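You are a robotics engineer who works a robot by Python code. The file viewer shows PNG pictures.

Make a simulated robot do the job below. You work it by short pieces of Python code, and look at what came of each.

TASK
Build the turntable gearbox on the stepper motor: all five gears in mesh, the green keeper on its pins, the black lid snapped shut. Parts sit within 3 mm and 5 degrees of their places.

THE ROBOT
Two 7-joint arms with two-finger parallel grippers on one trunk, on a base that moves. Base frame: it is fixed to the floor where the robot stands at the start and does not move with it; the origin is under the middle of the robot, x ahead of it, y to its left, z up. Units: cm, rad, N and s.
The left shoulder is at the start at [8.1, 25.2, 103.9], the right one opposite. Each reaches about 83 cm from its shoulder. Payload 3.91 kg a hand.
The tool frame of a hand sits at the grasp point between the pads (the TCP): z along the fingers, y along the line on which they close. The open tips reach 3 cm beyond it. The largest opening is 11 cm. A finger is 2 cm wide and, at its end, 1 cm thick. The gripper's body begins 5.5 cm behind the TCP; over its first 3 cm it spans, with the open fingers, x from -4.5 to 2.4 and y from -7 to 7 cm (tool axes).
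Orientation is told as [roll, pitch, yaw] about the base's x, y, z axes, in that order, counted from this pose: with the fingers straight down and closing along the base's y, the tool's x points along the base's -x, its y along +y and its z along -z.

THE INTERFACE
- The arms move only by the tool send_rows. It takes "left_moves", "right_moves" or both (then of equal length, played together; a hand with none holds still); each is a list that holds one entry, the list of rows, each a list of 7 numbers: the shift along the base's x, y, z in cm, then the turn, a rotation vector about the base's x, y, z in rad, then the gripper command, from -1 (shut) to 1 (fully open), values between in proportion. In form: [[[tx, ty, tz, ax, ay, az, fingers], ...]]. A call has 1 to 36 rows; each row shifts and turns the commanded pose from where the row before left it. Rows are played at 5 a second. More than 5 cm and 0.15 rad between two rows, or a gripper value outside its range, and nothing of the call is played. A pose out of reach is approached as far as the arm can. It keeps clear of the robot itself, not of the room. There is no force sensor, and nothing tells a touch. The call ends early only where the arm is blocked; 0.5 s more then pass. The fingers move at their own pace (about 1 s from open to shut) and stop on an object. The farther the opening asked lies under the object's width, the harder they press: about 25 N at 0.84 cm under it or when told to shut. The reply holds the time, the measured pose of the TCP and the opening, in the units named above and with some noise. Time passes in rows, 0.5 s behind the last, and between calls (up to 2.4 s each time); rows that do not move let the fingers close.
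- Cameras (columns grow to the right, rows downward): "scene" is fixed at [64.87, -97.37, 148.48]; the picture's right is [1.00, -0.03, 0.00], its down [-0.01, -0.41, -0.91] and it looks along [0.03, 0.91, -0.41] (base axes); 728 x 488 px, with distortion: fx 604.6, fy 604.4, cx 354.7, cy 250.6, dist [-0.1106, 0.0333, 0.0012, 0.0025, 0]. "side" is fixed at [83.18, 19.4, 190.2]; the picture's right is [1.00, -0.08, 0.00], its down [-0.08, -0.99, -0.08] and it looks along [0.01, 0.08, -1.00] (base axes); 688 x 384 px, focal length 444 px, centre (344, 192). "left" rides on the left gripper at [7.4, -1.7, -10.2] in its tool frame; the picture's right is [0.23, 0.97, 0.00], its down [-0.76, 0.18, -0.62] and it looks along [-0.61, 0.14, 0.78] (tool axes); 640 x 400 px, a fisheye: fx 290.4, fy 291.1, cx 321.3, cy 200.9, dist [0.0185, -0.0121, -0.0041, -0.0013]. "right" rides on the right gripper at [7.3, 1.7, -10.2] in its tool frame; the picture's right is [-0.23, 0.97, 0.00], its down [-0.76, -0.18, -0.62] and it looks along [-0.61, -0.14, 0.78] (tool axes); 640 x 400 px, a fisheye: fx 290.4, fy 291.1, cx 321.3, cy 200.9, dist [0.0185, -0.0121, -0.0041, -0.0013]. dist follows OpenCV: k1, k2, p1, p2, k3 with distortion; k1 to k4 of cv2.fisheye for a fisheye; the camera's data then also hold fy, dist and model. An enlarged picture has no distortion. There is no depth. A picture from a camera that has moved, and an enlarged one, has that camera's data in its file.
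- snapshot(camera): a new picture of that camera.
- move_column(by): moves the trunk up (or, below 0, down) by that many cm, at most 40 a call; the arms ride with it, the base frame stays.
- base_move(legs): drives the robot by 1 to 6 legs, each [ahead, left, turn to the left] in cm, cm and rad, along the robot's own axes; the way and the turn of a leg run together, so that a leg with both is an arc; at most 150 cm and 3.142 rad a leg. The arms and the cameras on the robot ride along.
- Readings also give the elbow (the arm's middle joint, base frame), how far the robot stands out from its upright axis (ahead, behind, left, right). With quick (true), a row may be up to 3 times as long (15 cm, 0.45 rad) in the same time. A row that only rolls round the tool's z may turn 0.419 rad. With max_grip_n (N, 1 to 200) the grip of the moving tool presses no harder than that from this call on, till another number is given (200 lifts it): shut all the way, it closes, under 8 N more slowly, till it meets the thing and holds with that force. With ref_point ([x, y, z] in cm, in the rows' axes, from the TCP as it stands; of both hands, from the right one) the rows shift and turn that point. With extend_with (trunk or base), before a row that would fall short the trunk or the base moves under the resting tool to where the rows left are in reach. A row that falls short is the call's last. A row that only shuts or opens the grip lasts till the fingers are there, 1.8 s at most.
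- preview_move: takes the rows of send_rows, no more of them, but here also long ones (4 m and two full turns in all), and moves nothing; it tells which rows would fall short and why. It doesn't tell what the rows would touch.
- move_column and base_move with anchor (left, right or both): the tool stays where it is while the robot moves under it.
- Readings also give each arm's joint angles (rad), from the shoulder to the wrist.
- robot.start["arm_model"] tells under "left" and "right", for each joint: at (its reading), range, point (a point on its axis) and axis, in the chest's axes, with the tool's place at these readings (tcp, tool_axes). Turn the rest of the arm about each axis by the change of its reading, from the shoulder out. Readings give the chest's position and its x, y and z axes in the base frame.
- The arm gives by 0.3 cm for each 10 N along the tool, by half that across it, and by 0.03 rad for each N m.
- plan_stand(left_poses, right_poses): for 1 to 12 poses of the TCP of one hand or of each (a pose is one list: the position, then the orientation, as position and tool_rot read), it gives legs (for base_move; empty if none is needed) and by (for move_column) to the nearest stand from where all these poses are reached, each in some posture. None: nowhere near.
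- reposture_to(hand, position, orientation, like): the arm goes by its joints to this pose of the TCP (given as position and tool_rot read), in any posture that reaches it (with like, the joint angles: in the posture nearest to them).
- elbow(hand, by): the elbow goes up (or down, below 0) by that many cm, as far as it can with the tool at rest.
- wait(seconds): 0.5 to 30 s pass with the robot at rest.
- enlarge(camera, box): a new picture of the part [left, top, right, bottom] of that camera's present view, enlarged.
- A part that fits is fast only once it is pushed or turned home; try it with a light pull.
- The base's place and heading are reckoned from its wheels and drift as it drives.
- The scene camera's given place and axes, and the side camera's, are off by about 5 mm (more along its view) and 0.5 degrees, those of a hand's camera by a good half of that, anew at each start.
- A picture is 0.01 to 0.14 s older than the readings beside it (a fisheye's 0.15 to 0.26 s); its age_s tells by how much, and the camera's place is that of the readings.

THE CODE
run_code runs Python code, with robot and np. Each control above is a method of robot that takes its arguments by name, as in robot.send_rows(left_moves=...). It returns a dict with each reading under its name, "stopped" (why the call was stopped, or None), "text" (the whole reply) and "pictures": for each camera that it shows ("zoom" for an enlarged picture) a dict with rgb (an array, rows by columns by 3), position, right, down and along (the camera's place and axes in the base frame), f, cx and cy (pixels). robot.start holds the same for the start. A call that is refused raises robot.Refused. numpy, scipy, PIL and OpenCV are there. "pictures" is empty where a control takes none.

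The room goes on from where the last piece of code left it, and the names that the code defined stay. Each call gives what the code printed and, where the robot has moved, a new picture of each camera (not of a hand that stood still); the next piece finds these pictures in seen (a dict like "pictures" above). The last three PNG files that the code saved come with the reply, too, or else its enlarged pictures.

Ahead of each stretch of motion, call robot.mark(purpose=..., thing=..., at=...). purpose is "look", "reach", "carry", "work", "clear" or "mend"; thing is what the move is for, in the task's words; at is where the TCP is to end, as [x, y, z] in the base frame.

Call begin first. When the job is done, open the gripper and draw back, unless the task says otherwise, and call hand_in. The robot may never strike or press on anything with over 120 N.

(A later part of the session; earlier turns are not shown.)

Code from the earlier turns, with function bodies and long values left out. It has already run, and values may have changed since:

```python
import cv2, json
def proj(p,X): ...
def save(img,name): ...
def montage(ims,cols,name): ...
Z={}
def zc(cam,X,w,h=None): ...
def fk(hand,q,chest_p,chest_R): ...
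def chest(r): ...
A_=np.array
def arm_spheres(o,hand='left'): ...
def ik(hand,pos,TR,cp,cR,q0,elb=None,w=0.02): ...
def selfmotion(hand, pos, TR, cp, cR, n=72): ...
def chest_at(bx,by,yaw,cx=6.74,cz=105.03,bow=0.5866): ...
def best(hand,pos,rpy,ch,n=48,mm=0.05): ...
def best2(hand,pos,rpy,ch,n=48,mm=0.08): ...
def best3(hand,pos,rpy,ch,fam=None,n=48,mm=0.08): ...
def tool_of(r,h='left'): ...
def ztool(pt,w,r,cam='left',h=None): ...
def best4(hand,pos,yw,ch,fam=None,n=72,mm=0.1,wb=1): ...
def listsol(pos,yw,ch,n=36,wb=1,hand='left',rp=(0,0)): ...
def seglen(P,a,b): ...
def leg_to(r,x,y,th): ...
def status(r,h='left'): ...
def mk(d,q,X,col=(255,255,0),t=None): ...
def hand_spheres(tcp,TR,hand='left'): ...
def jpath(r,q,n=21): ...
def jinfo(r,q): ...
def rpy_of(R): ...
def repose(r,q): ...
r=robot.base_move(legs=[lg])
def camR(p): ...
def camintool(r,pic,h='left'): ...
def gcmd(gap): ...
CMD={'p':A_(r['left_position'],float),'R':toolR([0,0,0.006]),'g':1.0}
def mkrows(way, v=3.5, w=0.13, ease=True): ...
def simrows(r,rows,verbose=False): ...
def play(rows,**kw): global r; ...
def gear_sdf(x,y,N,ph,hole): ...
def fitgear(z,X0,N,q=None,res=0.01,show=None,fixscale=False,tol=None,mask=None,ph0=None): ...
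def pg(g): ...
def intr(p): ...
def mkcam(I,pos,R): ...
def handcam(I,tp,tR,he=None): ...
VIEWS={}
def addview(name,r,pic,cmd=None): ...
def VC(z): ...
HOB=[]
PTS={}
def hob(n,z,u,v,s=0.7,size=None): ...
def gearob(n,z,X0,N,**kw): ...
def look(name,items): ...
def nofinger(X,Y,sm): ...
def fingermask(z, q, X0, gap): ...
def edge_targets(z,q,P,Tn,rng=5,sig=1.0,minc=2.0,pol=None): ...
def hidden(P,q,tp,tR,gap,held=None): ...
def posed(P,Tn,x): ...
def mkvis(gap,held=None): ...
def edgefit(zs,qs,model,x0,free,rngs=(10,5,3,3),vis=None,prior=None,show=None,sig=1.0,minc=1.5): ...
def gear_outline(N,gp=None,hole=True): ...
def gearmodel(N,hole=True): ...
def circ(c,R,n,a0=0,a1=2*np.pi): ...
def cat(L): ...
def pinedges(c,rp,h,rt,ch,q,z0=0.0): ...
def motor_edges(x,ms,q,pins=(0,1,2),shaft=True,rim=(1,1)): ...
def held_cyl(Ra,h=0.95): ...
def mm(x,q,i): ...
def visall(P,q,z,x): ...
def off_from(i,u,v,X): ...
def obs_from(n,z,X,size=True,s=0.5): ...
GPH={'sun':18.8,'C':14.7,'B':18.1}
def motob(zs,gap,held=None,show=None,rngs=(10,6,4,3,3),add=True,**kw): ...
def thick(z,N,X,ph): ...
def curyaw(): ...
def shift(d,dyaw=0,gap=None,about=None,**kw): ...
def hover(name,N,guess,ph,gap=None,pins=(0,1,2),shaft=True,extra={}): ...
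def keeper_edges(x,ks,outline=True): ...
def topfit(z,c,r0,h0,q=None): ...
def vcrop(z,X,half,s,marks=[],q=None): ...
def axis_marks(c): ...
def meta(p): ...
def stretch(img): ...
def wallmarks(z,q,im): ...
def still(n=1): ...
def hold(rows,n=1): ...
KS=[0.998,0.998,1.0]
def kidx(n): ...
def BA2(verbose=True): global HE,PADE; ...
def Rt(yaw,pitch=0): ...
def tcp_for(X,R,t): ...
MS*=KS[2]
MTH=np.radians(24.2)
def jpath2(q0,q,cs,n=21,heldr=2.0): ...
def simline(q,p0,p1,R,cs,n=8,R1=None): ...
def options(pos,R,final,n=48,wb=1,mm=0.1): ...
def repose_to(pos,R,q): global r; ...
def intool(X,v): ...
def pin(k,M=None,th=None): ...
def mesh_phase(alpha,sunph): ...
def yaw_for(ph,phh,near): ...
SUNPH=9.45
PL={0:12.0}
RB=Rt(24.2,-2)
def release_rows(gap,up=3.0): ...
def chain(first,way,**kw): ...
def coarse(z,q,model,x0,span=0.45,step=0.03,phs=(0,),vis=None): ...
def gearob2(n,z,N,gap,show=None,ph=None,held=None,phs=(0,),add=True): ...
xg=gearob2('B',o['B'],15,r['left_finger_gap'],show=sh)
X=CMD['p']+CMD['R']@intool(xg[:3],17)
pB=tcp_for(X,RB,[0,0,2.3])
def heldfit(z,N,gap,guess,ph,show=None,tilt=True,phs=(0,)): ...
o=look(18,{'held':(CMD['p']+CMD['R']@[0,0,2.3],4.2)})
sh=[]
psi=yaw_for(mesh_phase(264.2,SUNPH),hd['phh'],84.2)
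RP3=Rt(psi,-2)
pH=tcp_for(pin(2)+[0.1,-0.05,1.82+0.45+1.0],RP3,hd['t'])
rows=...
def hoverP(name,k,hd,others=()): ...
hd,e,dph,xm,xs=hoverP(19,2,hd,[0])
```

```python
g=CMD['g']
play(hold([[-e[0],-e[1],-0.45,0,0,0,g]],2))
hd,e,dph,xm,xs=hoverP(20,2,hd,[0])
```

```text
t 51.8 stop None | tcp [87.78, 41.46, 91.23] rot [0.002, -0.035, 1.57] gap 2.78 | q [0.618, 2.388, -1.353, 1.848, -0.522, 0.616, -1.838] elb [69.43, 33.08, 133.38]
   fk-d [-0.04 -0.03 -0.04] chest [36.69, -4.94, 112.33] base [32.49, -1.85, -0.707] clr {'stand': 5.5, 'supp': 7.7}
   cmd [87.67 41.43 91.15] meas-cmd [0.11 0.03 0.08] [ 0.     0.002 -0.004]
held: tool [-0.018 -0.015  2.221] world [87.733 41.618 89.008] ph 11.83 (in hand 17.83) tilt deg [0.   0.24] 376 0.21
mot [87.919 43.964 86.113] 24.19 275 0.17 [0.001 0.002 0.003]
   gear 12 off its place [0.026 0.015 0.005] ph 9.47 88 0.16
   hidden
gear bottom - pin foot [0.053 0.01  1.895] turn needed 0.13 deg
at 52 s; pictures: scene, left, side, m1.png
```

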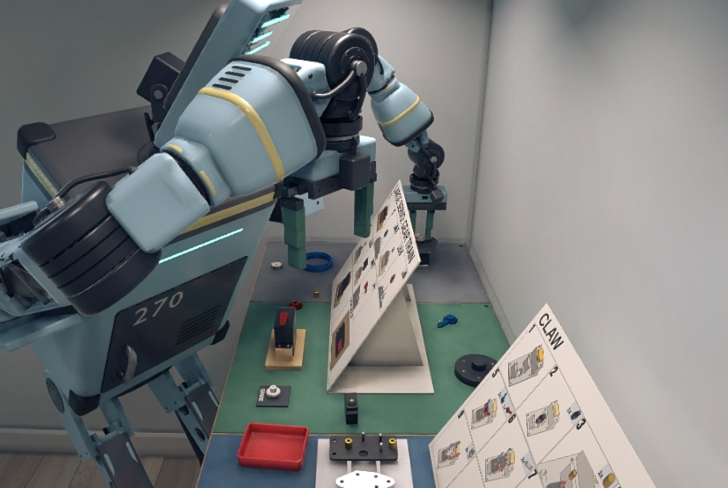

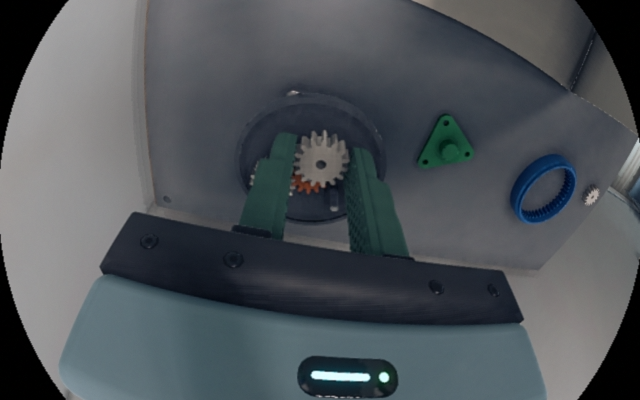

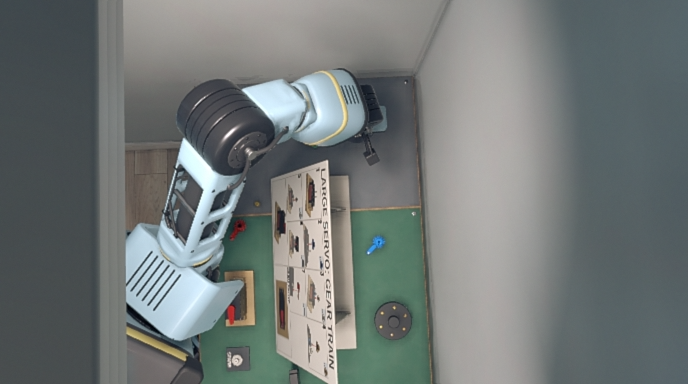

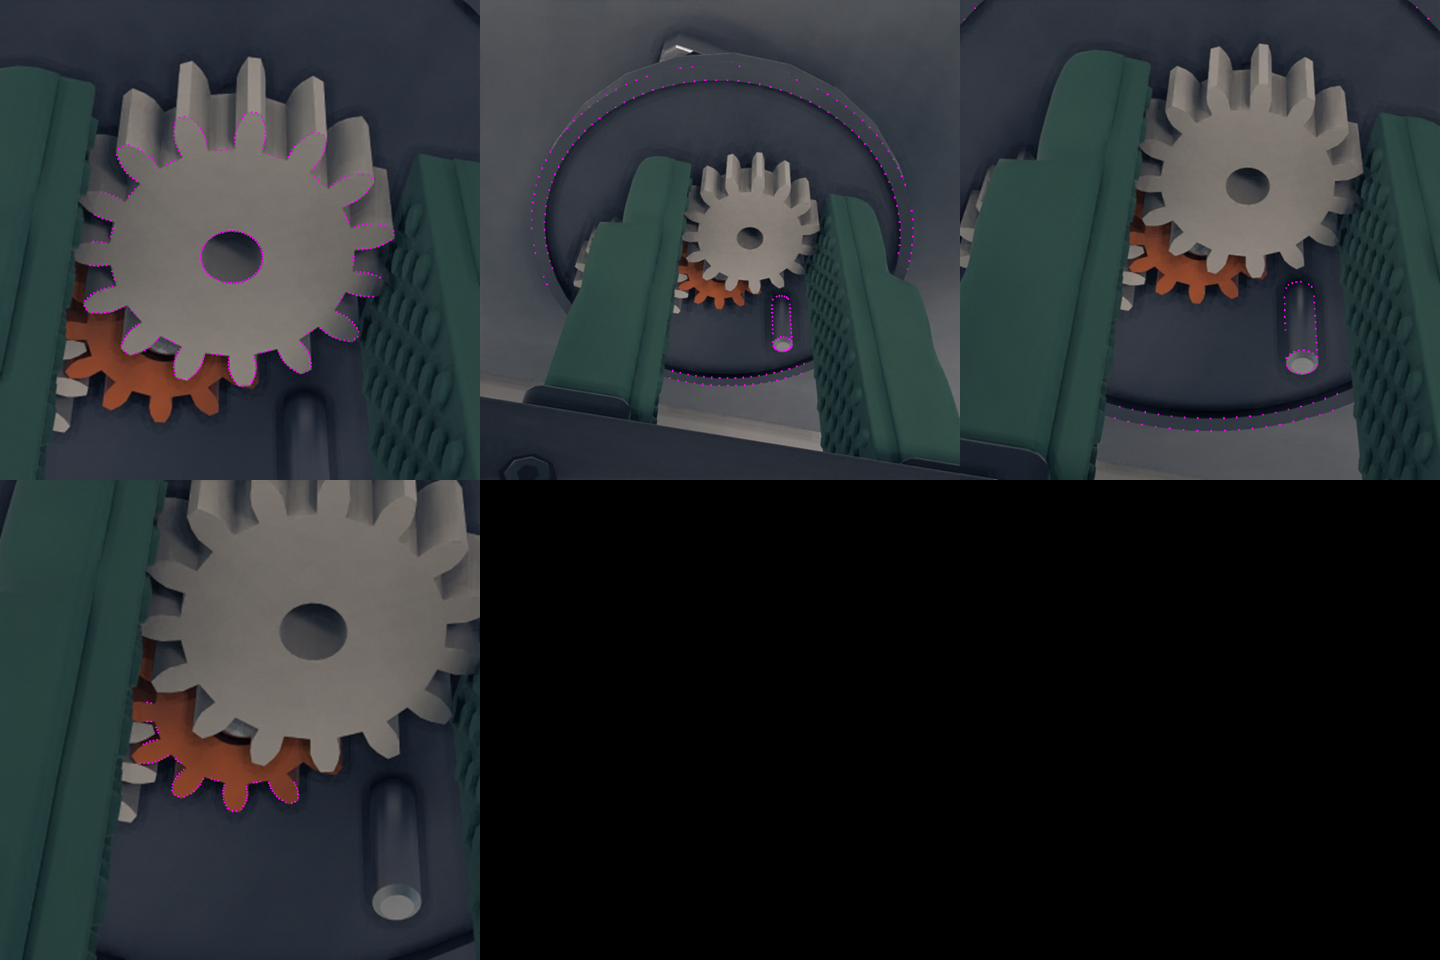

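```python
play(hold([[-0.055,-0.01,-0.05,0,0,0,g],[0,0,-0.3,0,0,0,g],[0,0,-0.35,0,0,0,g]],2))
hd,e,dph,xm,xs=hoverP(21,2,hd,[0])
```

```text
t 52.9 stop None | tcp [87.65, 41.36, 90.43] rot [0.002, -0.035, 1.57] gap 2.78 | q [0.611, 2.372, -1.356, 1.848, -0.527, 0.599, -1.834] elb [69.68, 33.43, 133.14]
   fk-d [0.02 0.09 0.  ] chest [36.69, -4.94, 112.33] base [32.49, -1.85, -0.707] clr {'stand': 5.0, 'supp': 7.5}
   cmd [87.62 41.42 90.45] meas-cmd [ 0.03 -0.06 -0.02] [ 0.     0.002 -0.004]
held: tool [-0.018 -0.015  2.22 ] world [87.63  41.546 88.25 ] ph 11.77 (in hand 17.83) tilt deg [0.12 0.33] 374 0.2
mot [87.839 43.901 86.144] 24.26 274 0.25 [0.002 0.002 0.003]
   gear 12 off its place [ 0.025  0.02  -0.01 ] ph 9.39 153 0.15
   hidden
gear bottom - pin foot [0.027 0.001 1.106] turn needed 0.39 deg
at 53 s; pictures: scene, left, side, m1.png
```

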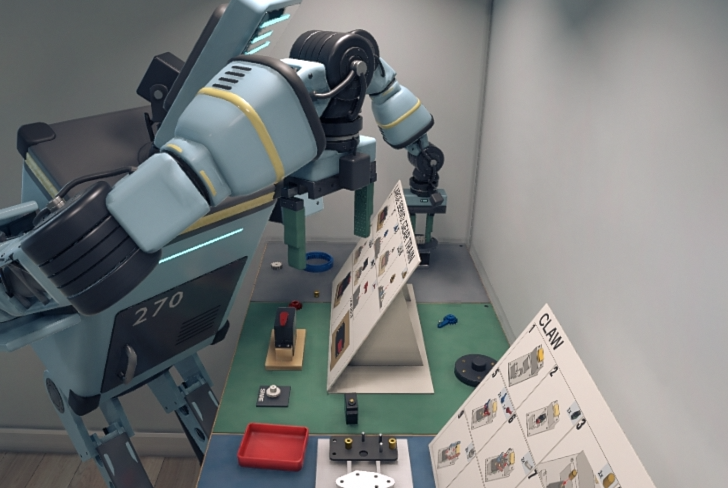

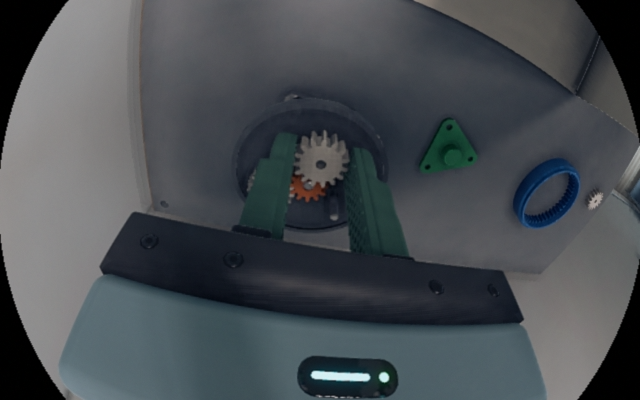

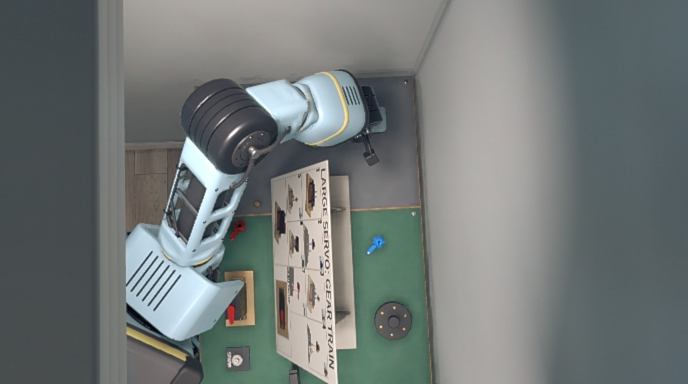

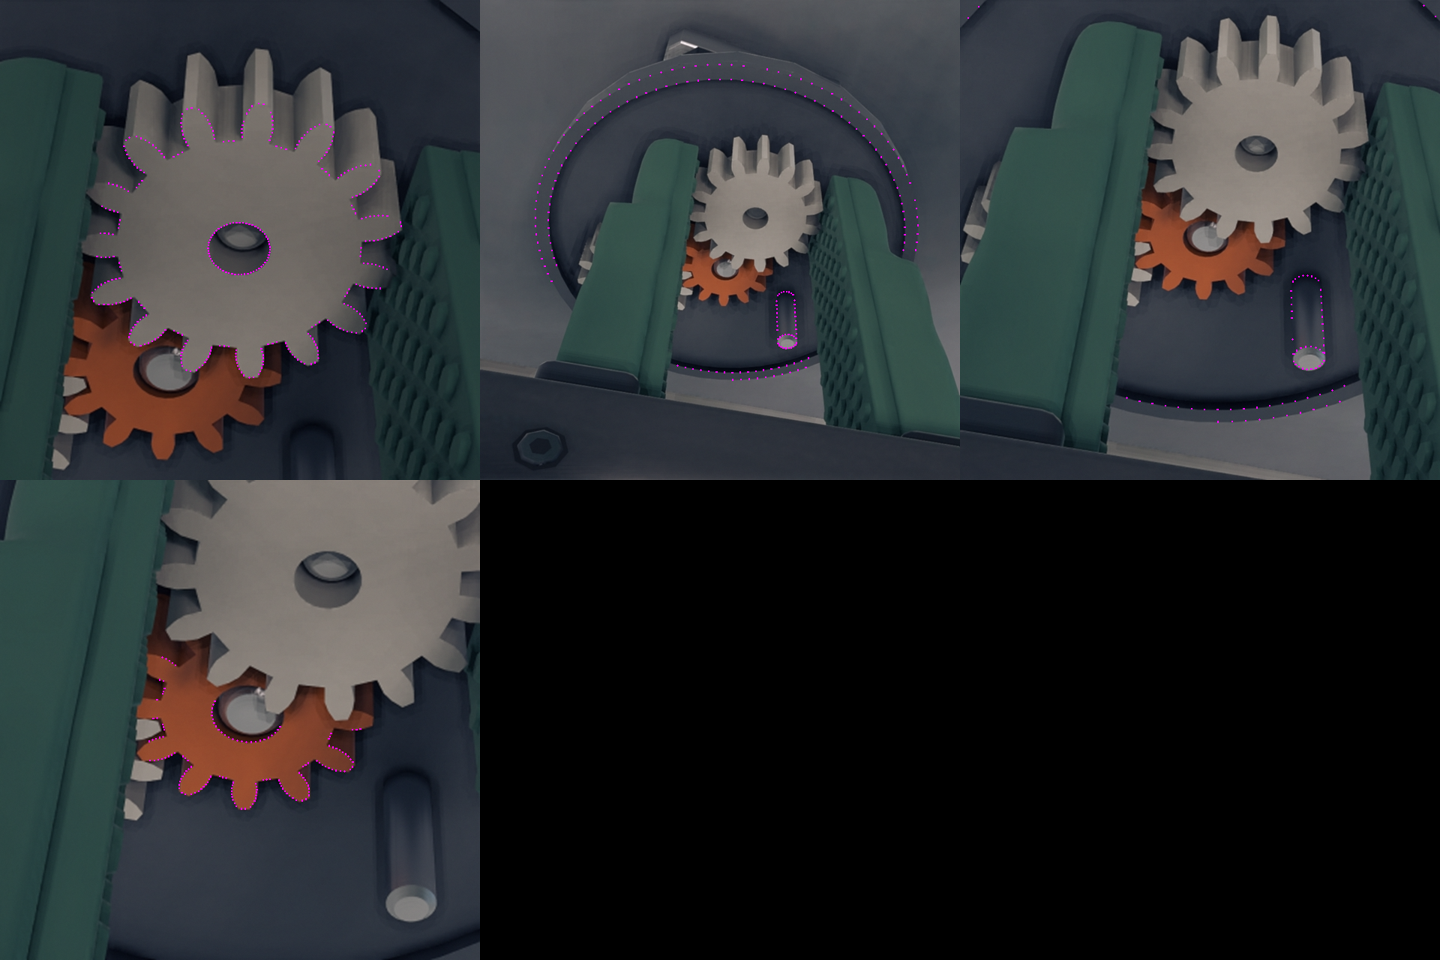

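```python
play(hold([[-0.01,0,-0.2,0,0,0.005,g],[0,0,-0.3,0,0,0,g],[0,0,-0.35,0,0,0,g],[0,0,-0.3,0,0,0,g]],2))
hd,e,dph,xm,xs=hoverP(22,2,hd,[0])
o=look(22,{'ring':([61.6,43.7,81.3],11),'A':([51.5,41.9,80.9],4)})
zA=zc('side',[56,43,81],115);save(zA['rgb'],'m2.png')
```

```text
t 54.2 stop None | tcp [87.64, 41.53, 89.36] rot [0.002, -0.036, 1.579] gap 2.78 | q [0.602, 2.347, -1.361, 1.848, -0.532, 0.569, -1.82] elb [70.08, 33.95, 132.73]
   fk-d [-0.01 -0.1  -0.1 ] chest [36.7, -4.95, 112.33] base [32.49, -1.85, -0.707] clr {'stand': 4.3, 'supp': 7.2}
   cmd [87.61 41.42 89.3 ] meas-cmd [0.03 0.11 0.06] [0.001 0.002 0.   ]
held: tool [-0.013 -0.015  2.203] world [87.568 41.651 87.172] ph 12.30 (in hand 17.82) tilt deg [0.03 0.02] 361 0.22
mot [87.847 44.018 86.173] 24.21 273 0.22 [0.001 0.002 0.004]
   gear 12 off its place [ 0.022  0.024 -0.01 ] ph 9.29 238 0.17
   hidden
gear bottom - pin foot [-0.039 -0.01  -0.001] turn needed -0.16 deg
at 54 s; pictures: scene, left, side, m1.png, m2.png
```

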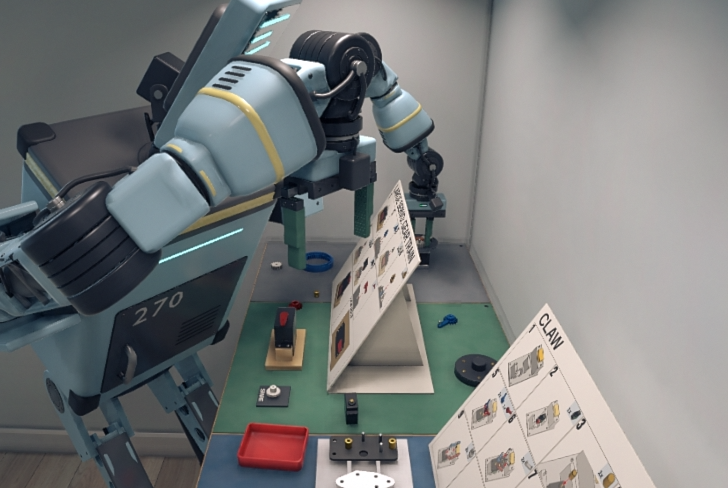

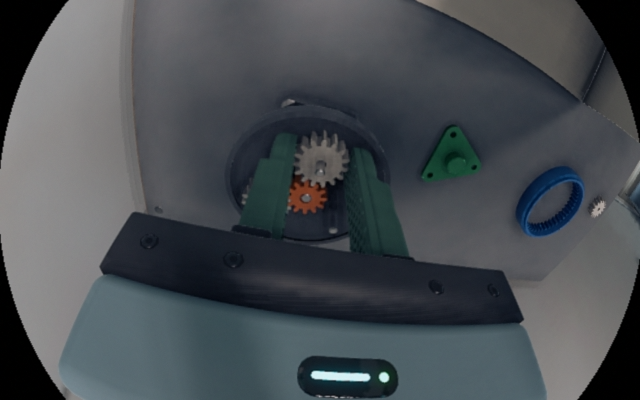

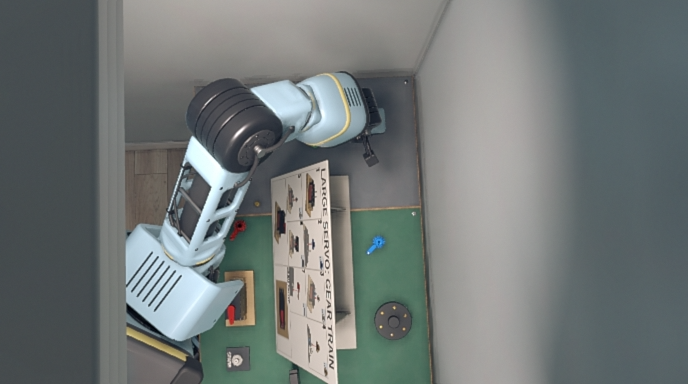

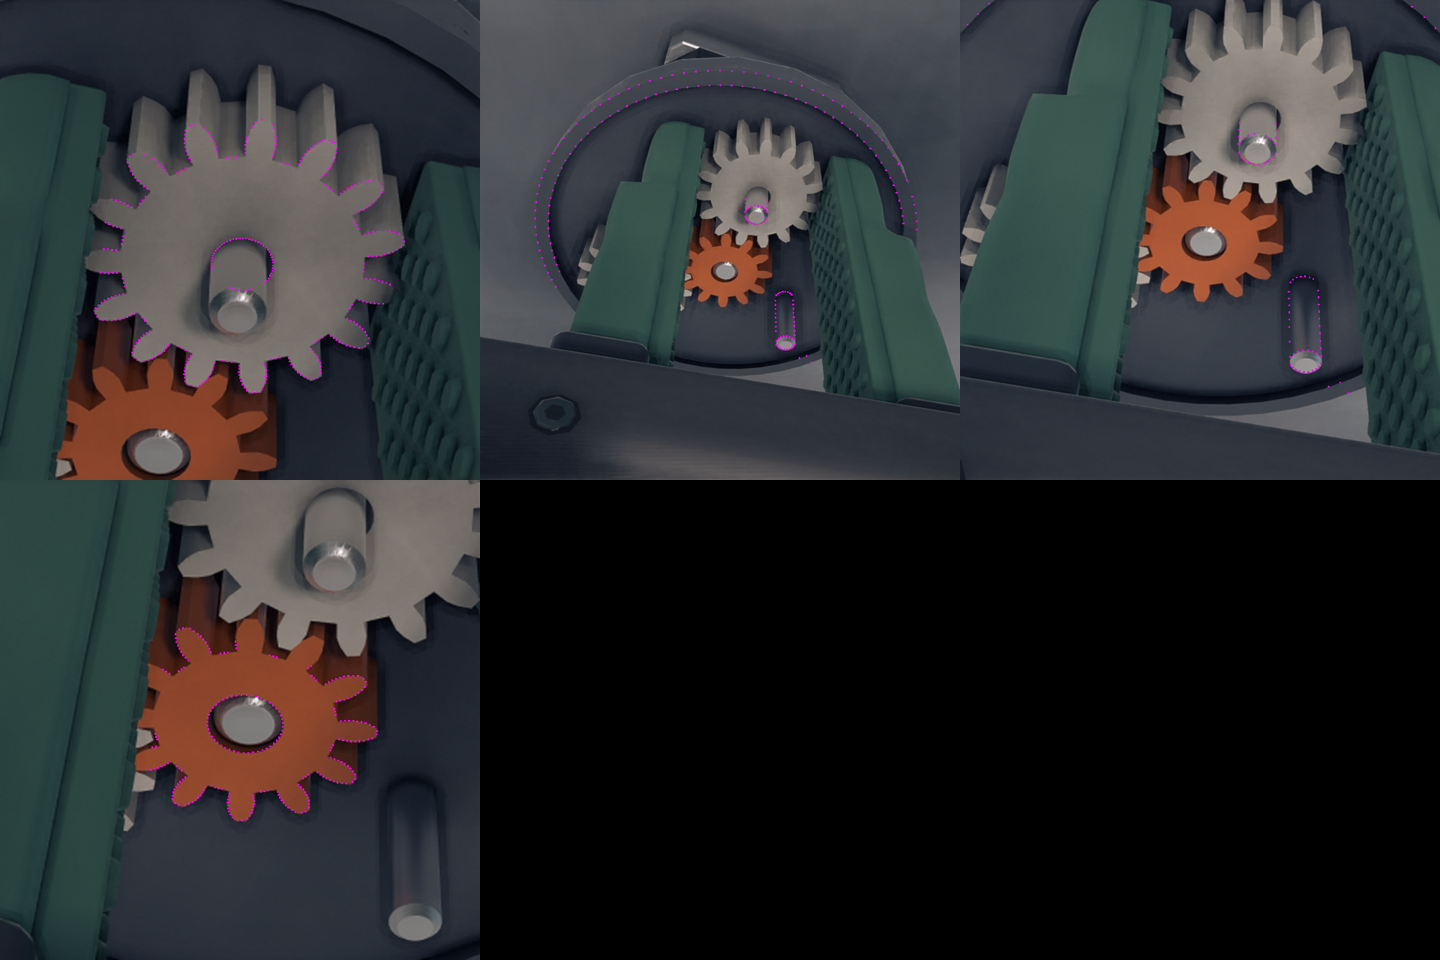

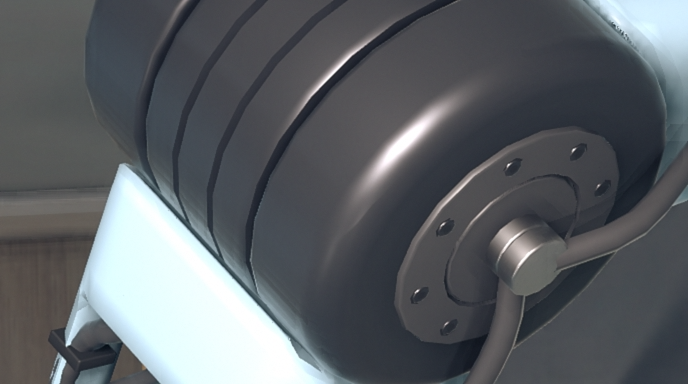

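```python
PL[2]=12.3
zAs=Z['A','side'];zAs['cam']='side';gA=fitgear(zAs,[51.46,41.9,80.54],15);print(pg(gA))
zAl=Z['A','left'];zAl['cam']='left';gA=fitgear(zAl,[51.46,41.9,80.54],15);print(pg(gA))
PTS['A']=A_([51.45,41.9,80.9]);GPH['A']=gA['ph']
def tiltmax(q0,q,cs): return max(np.degrees(np.arccos(-fk('left',q0+(q-q0)*t,*cs)[1][2,2])) for t in np.linspace(0,1,15))
def options(pos,R,final,q0=None,n=48,mm=0.05,maxd=2.6):
    q0=A_(r['left_joint angles']) if q0 is None else q0;cs=chest(r);out=[]
    for q,mg in selfmotion('left',A_(pos,float),R,*cs,n=n):
        if q[1]<1.6 or mg<mm or np.abs(q-q0).max()>maxd: continue
        qf,w,m2=simline(q,A_(pos,float),A_(final,float),R,cs)
        rr={'left_joint angles':q0,'chest position':r['chest position'],'chest axes':r['chest axes']}
        print(len(out),q.round(2),fk('left',q,*cs)[2][3].round(0),'dip %.1f dev %.1f'%jinfo(rr,q),'tilt %.0f'%tiltmax(q0,q,cs),jpath2(q0,q,cs),'| then',qf.round(2),w,m2);out.append(q)
    return out
rel=release_rows(3.4,5.0);qrel=simrows(r,rel)
for yw in(120,144):
    RA=Rt(yw,0);pA=tcp_for(PTS['A'],RA,[0,0,2.3]);print(yw);opts=options(pA+[0,0,8],RA,pA,q0=qrel)
```

```text
c [51.432 41.949 80.54 ] ph 15.56 k 0.9974 off 0.003 rms 0.061
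c [51.472 41.932 80.54 ] ph 15.53 k 0.9965 off -0.002 rms 0.064
sim end q [ 0.65  2.46 -1.35  1.85 -0.51  0.68 -1.85] elb [ 67.4  32.6 135.2] worst {'stand': 4.3, 'supp': 7.2} jmargin 0.11 rows 3
120
code66:6: RuntimeWarning: invalid value encountered in arccos
  def tiltmax(q0,q,cs): return max(np.degrees(np.arccos(-fk('left',q0+(q-q0)*t,*cs)[1][2,2])) for t in np.linspace(0,1,15))
0 [ 0.61  2.51 -2.51  2.4  -2.07 -0.48 -0.58] [ 64.  33. 137.] dip 1.2 dev 11.7 tilt 22 {'stand': 5.0, 'supp': 6.0, 'wallL': 3.8, 'tip': 2.7, 'tipz': 6.9, 'motor': 0.8} | then [ 1.09  2.6  -2.55  2.35 -1.84 -0.05 -0.87] {} -0.03
1 [ 0.52  2.42 -2.51  2.4  -1.95 -0.59 -0.68] [ 67.  33. 135.] dip 2.3 dev 11.7 tilt 21 {'stand': 5.2, 'supp': 5.7, 'wallL': 4.1, 'tip': 3.2, 'tipz': 5.8, 'motor': 0.2} | then [ 0.88  2.34 -2.58  2.35 -1.54 -0.38 -1.05] {} -0.01
2 [ 0.43  2.32 -2.5   2.4  -1.86 -0.71 -0.75] [ 70.  33. 133.] dip 3.5 dev 11.8 tilt 20 {'stand': 5.4, 'supp': 5.4, 'wallL': 4.4, 'tip': 3.5, 'tipz': 4.6, 'motor': 0.0} | then [ 0.69  2.16 -2.54  2.35 -1.49 -0.61 -1.03] {} 0.02
3 [ 0.31  2.23 -2.47  2.4  -1.79 -0.84 -0.79] [ 73.  33. 130.] dip 4.6 dev 12.0 tilt 20 {'stand': 5.4, 'supp': 5.0, 'wallL': 4.6, 'tip': 3.9, 'tipz': 3.4, 'motor': 0.0} | then [ 0.52  2.04 -2.47  2.35 -1.46 -0.77 -1.  ] {} 0.1
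4 [ 0.18  2.14 -2.42  2.4  -1.73 -0.96 -0.82] [ 76.  33. 127.] dip 5.7 dev 12.3 tilt 19 {'stand': 5.0, 'supp': 4.6, 'wallL': 4.9, 'tip': 4.3, 'tipz': 2.3, 'motor': 0.0} | then [ 0.33  1.95 -2.36  2.35 -1.43 -0.88 -0.98] {} 0.12
5 [ 0.02  2.05 -2.34  2.4  -1.68 -1.08 -0.84] [ 78.  33. 124.] dip 6.8 dev 12.7 tilt 19 {'stand': 4.4, 'supp': 4.2, 'wallL': 5.3, 'tip': 4.7, 'tipz': 1.2, 'motor': 0.0} | then [ 0.14  1.89 -2.22  2.35 -1.41 -0.98 -0.96] {} 0.12
6 [-0.19  1.98 -2.21  2.4  -1.64 -1.21 -0.85] [ 79.  33. 121.] dip 7.9 dev 13.1 tilt 19 {'stand': 3.5, 'supp': 3.6, 'wallL': 5.7, 'tip': 5.2, 'tipz': 0.2, 'motor': 0.0} | then [-0.08  1.85 -2.05  2.35 -1.39 -1.06 -0.95] {'stand': 5.4} 0.12
7 [-0.46  1.92 -2.01  2.4  -1.6  -1.33 -0.86] [ 80.  33. 117.] dip 9.0 dev 13.5 tilt 19 {'stand': 2.2, 'supp': 2.8, 'wallL': 6.4, 'tip': 5.9, 'tipz': -1.0, 'motor': 0.0} | then [-0.36  1.82 -1.82  2.35 -1.37 -1.14 -0.93] {'stand': 3.0} 0.12
8 [-0.82  1.88 -1.73  2.4  -1.56 -1.46 -0.86] [ 81.  33. 114.] dip 10.4 dev 14.0 tilt 19 {'stand': 0.3, 'supp': 1.7, 'table': 5.8, 'tip': 7.0, 'tipz': -2.4, 'motor': 0.0} | then [-0.7   1.81 -1.53  2.35 -1.35 -1.23 -0.91] {'stand': 0.3} 0.12
144
0 [ 0.61  2.51 -2.51  2.4  -2.07 -0.48 -0.16] [ 64.  33. 137.] dip 1.2 dev 11.7 tilt 22 {'stand': 5.4, 'supp': 6.8, 'wallL': 3.8, 'tip': 2.7, 'tipz': 6.9, 'motor': 0.8} | then [ 1.09  2.6  -2.55  2.35 -1.84 -0.05 -0.45] {} -0.03
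1 [ 0.52  2.42 -2.51  2.4  -1.95 -0.59 -0.26] [ 67.  33. 135.] dip 2.3 dev 11.7 tilt 21 {'stand': 5.5, 'supp': 6.4, 'wallL': 4.1, 'tip': 3.2, 'tipz': 5.8, 'motor': 0.2} | then [ 0.88  2.34 -2.58  2.35 -1.54 -0.38 -0.63] {} -0.01
2 [ 0.43  2.32 -2.5   2.4  -1.86 -0.71 -0.33] [ 70.  33. 133.] dip 3.5 dev 11.8 tilt 20 {'stand': 5.6, 'supp': 6.0, 'wallL': 4.5, 'tip': 3.5, 'tipz': 4.6, 'motor': 0.0} | then [ 0.69  2.16 -2.54  2.35 -1.49 -0.61 -0.61] {} 0.02
3 [ 0.31  2.23 -2.47  2.4  -1.79 -0.84 -0.37] [ 73.  33. 130.] dip 4.6 dev 12.0 tilt 20 {'stand': 5.4, 'supp': 5.7, 'wallL': 4.8, 'tip': 3.9, 'tipz': 3.4, 'motor': 0.0} | then [ 0.52  2.04 -2.47  2.35 -1.46 -0.77 -0.58] {} 0.1
4 [ 0.18  2.14 -2.42  2.4  -1.73 -0.96 -0.4 ] [ 76.  33. 127.] dip 5.7 dev 12.3 tilt 19 {'stand': 5.0, 'supp': 5.2, 'wallL': 5.1, 'tip': 4.3, 'tipz': 2.3, 'motor': 0.0} | then [ 0.33  1.95 -2.36  2.35 -1.43 -0.88 -0.56] {} 0.12
5 [ 0.02  2.05 -2.34  2.4  -1.68 -1.08 -0.42] [ 78.  33. 124.] dip 6.8 dev 12.7 tilt 19 {'stand': 4.4, 'supp': 4.8, 'wallL': 5.4, 'tip': 4.7, 'tipz': 1.2, 'motor': 0.0} | then [ 0.14  1.89 -2.22  2.35 -1.41 -0.98 -0.54] {} 0.12
6 [-0.19  1.98 -2.2   2.4  -1.64 -1.21 -0.43] [ 79.  33. 121.] dip 7.9 dev 13.1 tilt 19 {'stand': 3.5, 'supp': 4.2, 'wallL': 5.9, 'tip': 5.2, 'tipz': 0.2, 'motor': 0.0} | then [-0.08  1.85 -2.05  2.35 -1.39 -1.06 -0.53] {'stand': 5.4} 0.12
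7 [-0.47  1.92 -2.    2.4  -1.6  -1.33 -0.44] [ 80.  33. 117.] dip 9.0 dev 13.5 tilt 19 {'stand': 2.2, 'supp': 3.3, 'wallL': 6.5, 'table': 6.9, 'tip': 5.9, 'tipz': -1.0, 'motor': 0.0} | then [-0.36  1.82 -1.82  2.35 -1.37 -1.14 -0.51] {'stand': 3.0} 0.12
8 [-0.82  1.88 -1.73  2.4  -1.56 -1.46 -0.44] [ 81.  33. 114.] dip 10.4 dev 14.0 tilt 19 {'stand': 0.3, 'supp': 2.3, 'table': 5.7, 'tip': 7.0, 'tipz': -2.4, 'motor': 0.0} | then [-0.7   1.81 -1.53  2.35 -1.35 -1.23 -0.49] {'stand': 0.3} 0.12
at 54 s; pictures: none, as the robot has not moved
```

```python
rel=release_rows(3.4,3.5)
RA=Rt(121.55,0);pA=tcp_for(PTS['A'],RA,[0,0,2.3])
p0=CMD['p'].copy()
rows=chain(rel,[(p0+[-5,2,4.2],Rt(93,-1),None),([68,44,91],Rt(108,0),None),(pA+[2,0,6],RA,4.6),(pA+[0,0,2.4],RA,4.6),(pA,RA,4.6)],v=3.0);q_=simrows(r,rel+rows,True)
print(robot.preview_move(left_moves=[rel+rows])['text'])
```

```text
[87.6 41.4 89.3] [ 0.6   2.35 -1.36  1.85 -0.53  0.57 -1.82] [ 70.  34. 133.] {'stand': 4.3}
    [87.6 41.4 90. ] [ 0.61  2.36 -1.36  1.85 -0.53  0.58 -1.82] [ 70.  34. 133.] {'stand': 4.7}
    [87.6 41.4 92.8] [ 0.63  2.43 -1.35  1.86 -0.51  0.65 -1.84] [ 68.  33. 134.] {}
    [86.4 41.9 93. ] [ 0.66  2.44 -1.39  1.88 -0.51  0.64 -1.85] [ 67.  33. 135.] {'stand': 5.4}
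    [83.8 42.9 93.3] [ 0.72  2.48 -1.47  1.92 -0.51  0.63 -1.89] [ 65.  34. 135.] {'stand': 3.3}
    [81.1 43.5 93.2] [ 0.75  2.52 -1.54  1.98 -0.51  0.6  -1.9 ] [ 64.  34. 136.] {'stand': 1.8}
    [78.3 43.6 92.8] [ 0.77  2.56 -1.61  2.04 -0.51  0.55 -1.9 ] [ 63.  34. 136.] {'stand': 1.0, 'supp': 5.1}
    [75.6 43.7 92.3] [ 0.8   2.59 -1.69  2.1  -0.51  0.51 -1.9 ] [ 61.  34. 137.] {'stand': 1.0, 'supp': 3.8}
    [72.8 43.8 91.8] [ 0.82  2.61 -1.76  2.15 -0.51  0.46 -1.91] [ 60.  34. 137.] {'stand': 1.9, 'supp': 3.4}
    [70.  43.9 91.3] [ 0.84  2.64 -1.85  2.2  -0.51  0.42 -1.93] [ 59.  34. 137.] {'stand': 3.3, 'supp': 4.0}
    [67.2 43.9 90.9] [ 0.86  2.66 -1.93  2.24 -0.51  0.38 -1.95] [ 58.  34. 137.] {'stand': 4.8, 'supp': 5.4}
    [64.4 43.5 90.6] [ 0.88  2.69 -2.01  2.29 -0.5   0.34 -1.98] [ 56.  34. 138.] {}
    [61.6 43.1 90.2] [ 0.89  2.72 -2.1   2.33 -0.5   0.29 -2.02] [ 55.  33. 138.] {}
    [58.9 42.7 89.9] [ 0.91  2.74 -2.19  2.36 -0.49  0.26 -2.06] [ 54.  33. 138.] {}
    [56.1 42.3 89.5] [ 0.94  2.77 -2.28  2.38 -0.48  0.23 -2.12] [ 53.  33. 138.] {}
    [53.4 41.9 89.1] [ 0.97  2.79 -2.38  2.39 -0.47  0.2  -2.18] [ 51.  33. 138.] {}
    [52.  41.9 86.6] [ 1.04  2.73 -2.47  2.38 -0.46  0.12 -2.23] [ 51.  36. 136.] {}
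    [51.5 41.9 84.5] [ 1.09  2.68 -2.52  2.36 -0.46  0.05 -2.24] [ 51.  37. 134.] {}
    [51.5 41.9 83.2] [ 1.13  2.64 -2.55  2.35 -0.45  0.01 -2.24] [ 52.  38. 133.] {}
sim end q [ 1.13  2.64 -2.55  2.35 -0.45  0.01 -2.24] elb [ 51.6  38.5 132.9] worst {'stand': 0.9, 'supp': 3.4} jmargin -0.23 rows 19
left hand would fall short: row 13, 14, 15, 16 (row 13: joint 2, 7 at its end (1 is at the shoulder); short by 1.1 cm and 0.017 rad; another posture of the arm reaches the last pose; with extend_with the robot looks for a place from which the rows are in reach)
at 54 s; pictures: scene, side
```

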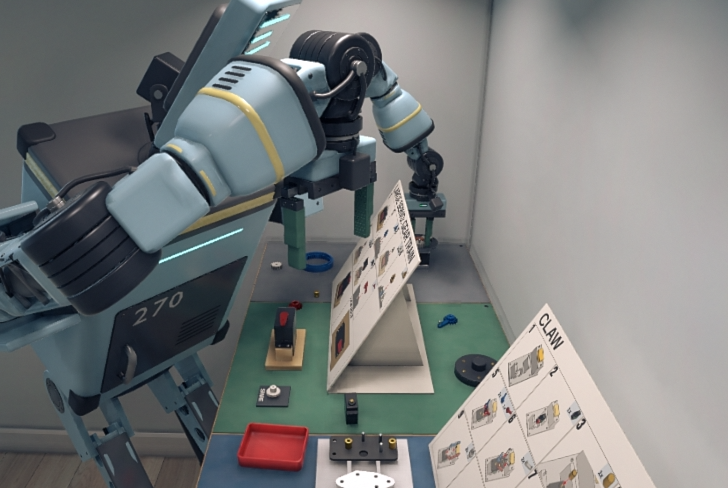

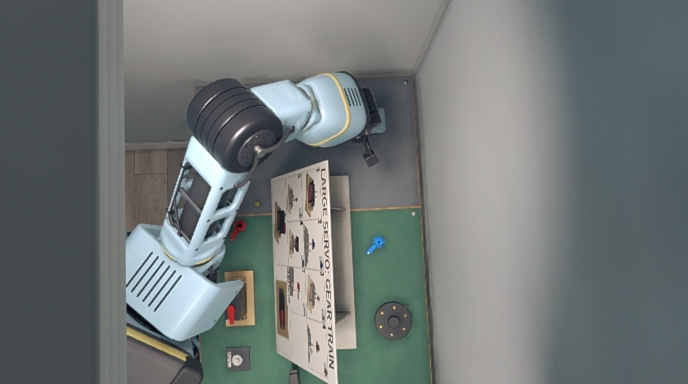

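```python
RA=Rt(141.55,0);pA=tcp_for(PTS['A'],RA,[0,0,2.3])
for W in([74,45.5,94],[70,45,93]):
    rows=chain(rel,[(p0+[-3.5,2.2,4.2],Rt(108,-1),None),(W,RA,4.6)],v=3.2,w=0.14);qW=simrows(r,rel+rows)
    print(robot.preview_move(left_moves=[rel+rows])['text'])
    opts=options(pA+[0,0,7],RA,pA,q0=qW)
```

```text
sim end q [ 0.7   2.62 -1.75  2.07 -0.22  0.53 -1.51] elb [ 62.3  31.6 138. ] worst {'stand': 4.3, 'supp': 7.1, 'wallL': 6.7} jmargin -0.05 rows 11
every row is in reach
0 [ 0.62  2.46 -2.51  2.39 -1.97 -0.5  -0.29] [ 65.  33. 136.] dip 0.3 dev 8.5 tilt nan {'wallL': 3.1, 'tip': 4.3, 'tipz': 6.6} | then [ 1.01  2.49 -2.57  2.35 -1.62 -0.18 -0.67] {} -0.01
1 [ 0.52  2.37 -2.51  2.39 -1.87 -0.61 -0.37] [ 68.  34. 134.] dip 0.6 dev 8.7 tilt nan {'wallL': 3.2, 'tip': 4.1, 'tipz': 6.3} | then [ 0.8   2.25 -2.57  2.35 -1.52 -0.49 -0.67] {} -0.0
2 [ 0.42  2.27 -2.49  2.39 -1.79 -0.74 -0.42] [ 71.  34. 132.] dip 1.1 dev 8.9 tilt nan {'wallL': 3.2, 'tip': 4.0, 'tipz': 5.9} | then [ 0.63  2.11 -2.52  2.35 -1.48 -0.67 -0.64] {} 0.05
3 [ 0.3   2.18 -2.45  2.39 -1.73 -0.86 -0.45] [ 74.  34. 129.] dip 1.5 dev 9.2 tilt nan {'wallL': 3.2, 'tip': 3.7, 'tipz': 5.5} | then [ 0.46  2.   -2.43  2.35 -1.45 -0.81 -0.62] {} 0.12
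4 [ 0.15  2.09 -2.39  2.39 -1.68 -0.98 -0.47] [ 76.  34. 126.] dip 2.0 dev 9.5 tilt nan {'wallL': 3.3, 'tip': 3.5, 'tipz': 5.1} | then [ 0.27  1.93 -2.32  2.35 -1.42 -0.92 -0.6 ] {} 0.12
5 [-0.03  2.01 -2.28  2.39 -1.63 -1.11 -0.48] [ 78.  34. 123.] dip 2.4 dev 9.7 tilt nan {'wallL': 3.5, 'tip': 3.3, 'tipz': 4.6} | then [ 0.07  1.88 -2.17  2.35 -1.4  -1.01 -0.58] {'stand': 6.9} 0.12
6 [-0.27  1.94 -2.11  2.39 -1.59 -1.23 -0.49] [ 79.  34. 119.] dip 3.0 dev 9.8 tilt nan {'stand': 6.0, 'wallL': 3.8, 'tip': 3.2, 'tipz': 4.1} | then [-0.18  1.84 -1.97  2.35 -1.38 -1.09 -0.56] {'stand': 4.4} 0.12
7 [-0.59  1.89 -1.87  2.39 -1.56 -1.36 -0.49] [ 80.  34. 116.] dip 3.9 dev 9.7 tilt nan {'stand': 2.3, 'wallL': 4.5, 'tip': 3.3, 'tipz': 3.2} | then [-0.5   1.82 -1.71  2.35 -1.36 -1.18 -0.55] {'stand': 1.9} 0.12
8 [-0.97  1.87 -1.56  2.39 -1.52 -1.48 -0.49] [ 81.  33. 112.] dip 5.1 dev 9.8 tilt nan {'stand': -1.4, 'supp': 6.7, 'wallL': 5.4, 'tip': 3.7, 'tipz': 2.0} | then [-0.88  1.82 -1.39  2.35 -1.34 -1.27 -0.52] {'stand': -1.3, 'supp': 6.4} 0.12
sim end q [ 0.75  2.65 -1.85  2.16 -0.24  0.46 -1.57] elb [ 60.5  31.9 138.3] worst {'stand': 4.3, 'supp': 6.9, 'wallL': 7.3} jmargin -0.08 rows 12
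every row is in reach
0 [ 0.62  2.46 -2.51  2.39 -1.97 -0.5  -0.29] [ 65.  33. 136.] dip 0.3 dev 7.3 tilt nan {'stand': 6.7, 'wallL': 4.4, 'tip': 5.8, 'tipz': 6.6} | then [ 1.01  2.49 -2.57  2.35 -1.62 -0.18 -0.67] {} -0.01
1 [ 0.52  2.37 -2.51  2.39 -1.87 -0.61 -0.37] [ 68.  34. 134.] dip 0.6 dev 7.5 tilt nan {'stand': 6.7, 'wallL': 4.4, 'tip': 5.6, 'tipz': 6.3} | then [ 0.8   2.25 -2.57  2.35 -1.52 -0.49 -0.67] {} -0.0
2 [ 0.42  2.27 -2.49  2.39 -1.79 -0.74 -0.42] [ 71.  34. 132.] dip 1.0 dev 7.8 tilt nan {'stand': 6.7, 'wallL': 4.4, 'tip': 5.4, 'tipz': 6.0} | then [ 0.63  2.11 -2.52  2.35 -1.48 -0.67 -0.64] {} 0.05
3 [ 0.3   2.18 -2.45  2.39 -1.73 -0.86 -0.45] [ 74.  34. 129.] dip 1.3 dev 8.1 tilt nan {'stand': 6.7, 'wallL': 4.4, 'tip': 5.0, 'tipz': 5.7} | then [ 0.46  2.   -2.43  2.35 -1.45 -0.81 -0.62] {} 0.12
4 [ 0.15  2.09 -2.39  2.39 -1.68 -0.98 -0.47] [ 76.  34. 126.] dip 1.7 dev 8.4 tilt nan {'stand': 6.7, 'wallL': 4.4, 'tip': 4.7, 'tipz': 5.4} | then [ 0.27  1.93 -2.32  2.35 -1.42 -0.92 -0.6 ] {} 0.12
5 [-0.03  2.01 -2.28  2.39 -1.63 -1.11 -0.48] [ 78.  34. 123.] dip 2.0 dev 8.6 tilt nan {'stand': 6.7, 'wallL': 4.5, 'tip': 4.4, 'tipz': 5.0} | then [ 0.07  1.88 -2.17  2.35 -1.4  -1.01 -0.58] {'stand': 6.9} 0.12
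6 [-0.27  1.94 -2.11  2.39 -1.59 -1.23 -0.49] [ 79.  34. 119.] dip 2.5 dev 8.7 tilt nan {'stand': 6.0, 'wallL': 4.7, 'tip': 4.1, 'tipz': 4.6} | then [-0.18  1.84 -1.97  2.35 -1.38 -1.09 -0.56] {'stand': 4.4} 0.12
7 [-0.59  1.89 -1.87  2.39 -1.56 -1.36 -0.49] [ 80.  34. 116.] dip 3.2 dev 8.6 tilt nan {'stand': 2.3, 'wallL': 5.2, 'tip': 4.1, 'tipz': 3.9} | then [-0.5   1.82 -1.71  2.35 -1.36 -1.18 -0.55] {'stand': 1.9} 0.12
8 [-0.97  1.87 -1.56  2.39 -1.52 -1.48 -0.49] [ 81.  33. 112.] dip 4.4 dev 8.5 tilt nan {'stand': -1.4, 'supp': 6.7, 'wallL': 5.9, 'tip': 4.3, 'tipz': 2.7} | then [-0.88  1.82 -1.39  2.35 -1.34 -1.27 -0.52] {'stand': -1.3, 'supp': 6.4} 0.12
at 54 s; pictures: scene, side
```

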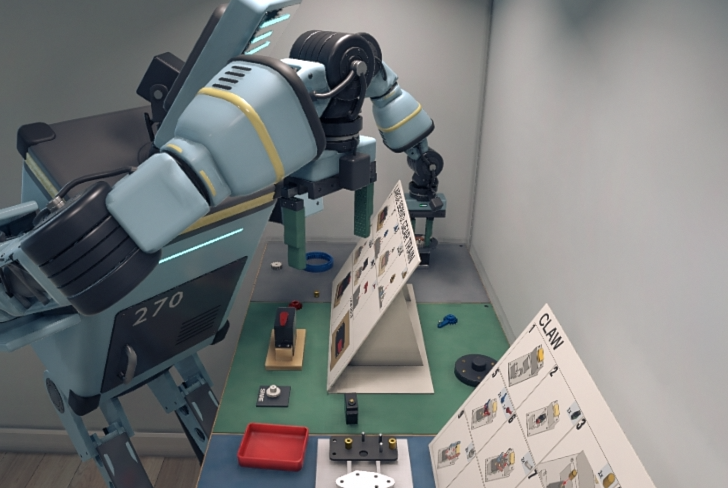

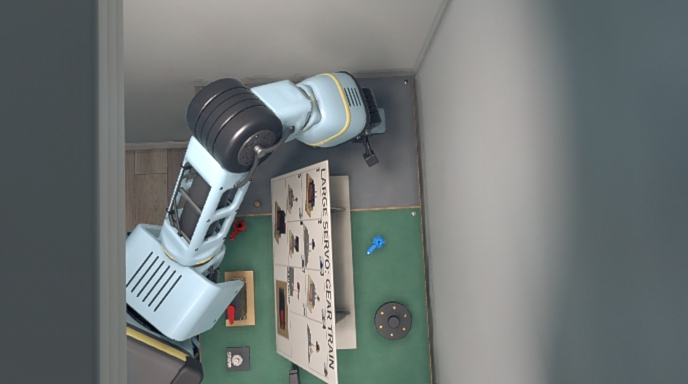

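```python
rows=chain(rel,[(p0+[-3.5,2.2,4.2],Rt(108,-1),None),([72,44,93],RA,4.6)],v=3.2,w=0.14);qW=simrows(r,rel+rows)
robot.mark(purpose='clear',thing='second white planet gear',at=[float(a) for a in p0+[0,0,3.5]])
play(rel)
robot.mark(purpose='reach',thing='third white planet gear',at=[float(a) for a in pA])
play(rows)
def tiltmax(q0,q,cs): return max(np.degrees(np.arccos(np.clip(-fk('left',q0+(q-q0)*t,*cs)[1][2,2],-1,1))) for t in np.linspace(0,1,15))
opts=options(pA+[0,0,7],RA,pA)
o=look(23,{'ring':([61.6,43.7,81.3],11),'key':(PTS['key'],7),'A':(PTS['A'],4.5)})
```

```text
sim end q [ 0.71  2.63 -1.79  2.16 -0.23  0.46 -1.52] elb [ 61.8  31.4 138.3] worst {'stand': 4.3, 'supp': 6.5} jmargin -0.07 rows 11
t 55.5 stop None | tcp [87.6, 41.44, 92.84] rot [0.002, -0.036, 1.579] gap 3.39 | q [0.635, 2.424, -1.353, 1.854, -0.518, 0.649, -1.834] elb [68.06, 32.94, 134.46]
   fk-d [-0.07  0.05 -0.1 ] chest [36.67, -4.95, 112.33] base [32.48, -1.86, -0.707] clr {'stand': 6.3, 'supp': 7.8}
   cmd [87.61 41.42 92.8 ] meas-cmd [-0.01  0.02  0.04] [0.001 0.002 0.   ]
t 58.1 stop None | tcp [71.99, 44.11, 92.84] rot [-0.004, 0.0, 2.472] gap 4.61 | q [0.358, 2.562, -1.796, 2.161, 0.564, 0.506, -2.232] elb [70.0, 26.9, 137.63]
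   fk-d [-0.16 -0.07  0.  ] chest [36.62, -4.92, 112.33] base [32.49, -1.85, -0.707] clr {'stand': 5.6, 'supp': 7.7, 'wallL': 8.3}
   cmd [72. 44. 93.] meas-cmd [-0.01  0.11 -0.16] [ 0.003 -0.003  0.002]
0 [ 0.61  2.45 -2.51  2.4  -1.96 -0.5  -0.29] [ 65.  33. 136.] dip 0.0 dev 9.8 tilt 27 {'stand': 5.6, 'wallL': 3.7, 'tip': 4.3, 'tipz': 6.9} | then [ 0.99  2.47 -2.57  2.35 -1.6  -0.21 -0.68] {} -0.01
1 [ 0.51  2.36 -2.5   2.4  -1.86 -0.62 -0.37] [ 68.  34. 134.] dip 0.0 dev 10.3 tilt 29 {'stand': 5.6, 'wallL': 3.5, 'tip': 3.7, 'tipz': 6.9} | then [ 0.79  2.24 -2.56  2.35 -1.51 -0.5  -0.66] {} 0.0
2 [ 0.41  2.27 -2.48  2.4  -1.78 -0.74 -0.42] [ 71.  34. 131.] dip 0.1 dev 10.8 tilt 31 {'stand': 5.6, 'wallL': 3.2, 'tip': 3.0, 'tipz': 6.8} | then [ 0.62  2.1  -2.51  2.35 -1.47 -0.68 -0.64] {} 0.06
3 [ 0.29  2.17 -2.44  2.4  -1.72 -0.87 -0.45] [ 74.  34. 129.] dip 0.2 dev 11.4 tilt 33 {'stand': 5.6, 'wallL': 3.0, 'tip': 2.3, 'tipz': 6.8} | then [ 0.44  2.   -2.42  2.35 -1.44 -0.81 -0.62] {} 0.12
4 [ 0.14  2.09 -2.37  2.4  -1.67 -0.99 -0.47] [ 76.  34. 126.] dip 0.3 dev 11.9 tilt 35 {'stand': 5.6, 'wallL': 2.8, 'tip': 1.5, 'tipz': 6.7} | then [ 0.25  1.93 -2.3   2.35 -1.42 -0.92 -0.6 ] {} 0.12
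5 [-0.05  2.01 -2.26  2.4  -1.63 -1.11 -0.48] [ 78.  34. 123.] dip 0.4 dev 12.4 tilt 38 {'stand': 5.6, 'wallL': 2.7, 'tip': 0.8, 'tipz': 6.5} | then [ 0.05  1.88 -2.15  2.35 -1.4  -1.01 -0.58] {'stand': 6.8} 0.12
6 [-0.3   1.94 -2.09  2.4  -1.59 -1.24 -0.49] [ 79.  34. 119.] dip 0.7 dev 12.8 tilt 40 {'stand': 5.6, 'wallL': 2.7, 'tip': 0.1, 'tipz': 6.3} | then [-0.2   1.84 -1.95  2.35 -1.38 -1.1  -0.56] {'stand': 4.3} 0.12
7 [-0.62  1.89 -1.85  2.4  -1.55 -1.37 -0.49] [ 80.  33. 116.] dip 1.2 dev 12.9 tilt 43 {'stand': 2.1, 'wallL': 3.0, 'tip': -0.4, 'tipz': 5.9} | then [-0.52  1.82 -1.68  2.35 -1.36 -1.18 -0.54] {'stand': 1.7} 0.12
8 [-1.    1.88 -1.55  2.4  -1.52 -1.49 -0.48] [ 81.  33. 112.] dip 2.0 dev 12.7 tilt 45 {'stand': -1.6, 'supp': 6.4, 'wallL': 3.6, 'tip': -0.5, 'tipz': 5.1} | then [-0.9   1.82 -1.36  2.35 -1.34 -1.28 -0.52] {'stand': -1.6, 'supp': 6.2} 0.12
at 58 s; pictures: scene, left, side, 336_zoom.png, 338_zoom.png, 340_zoom.png
```

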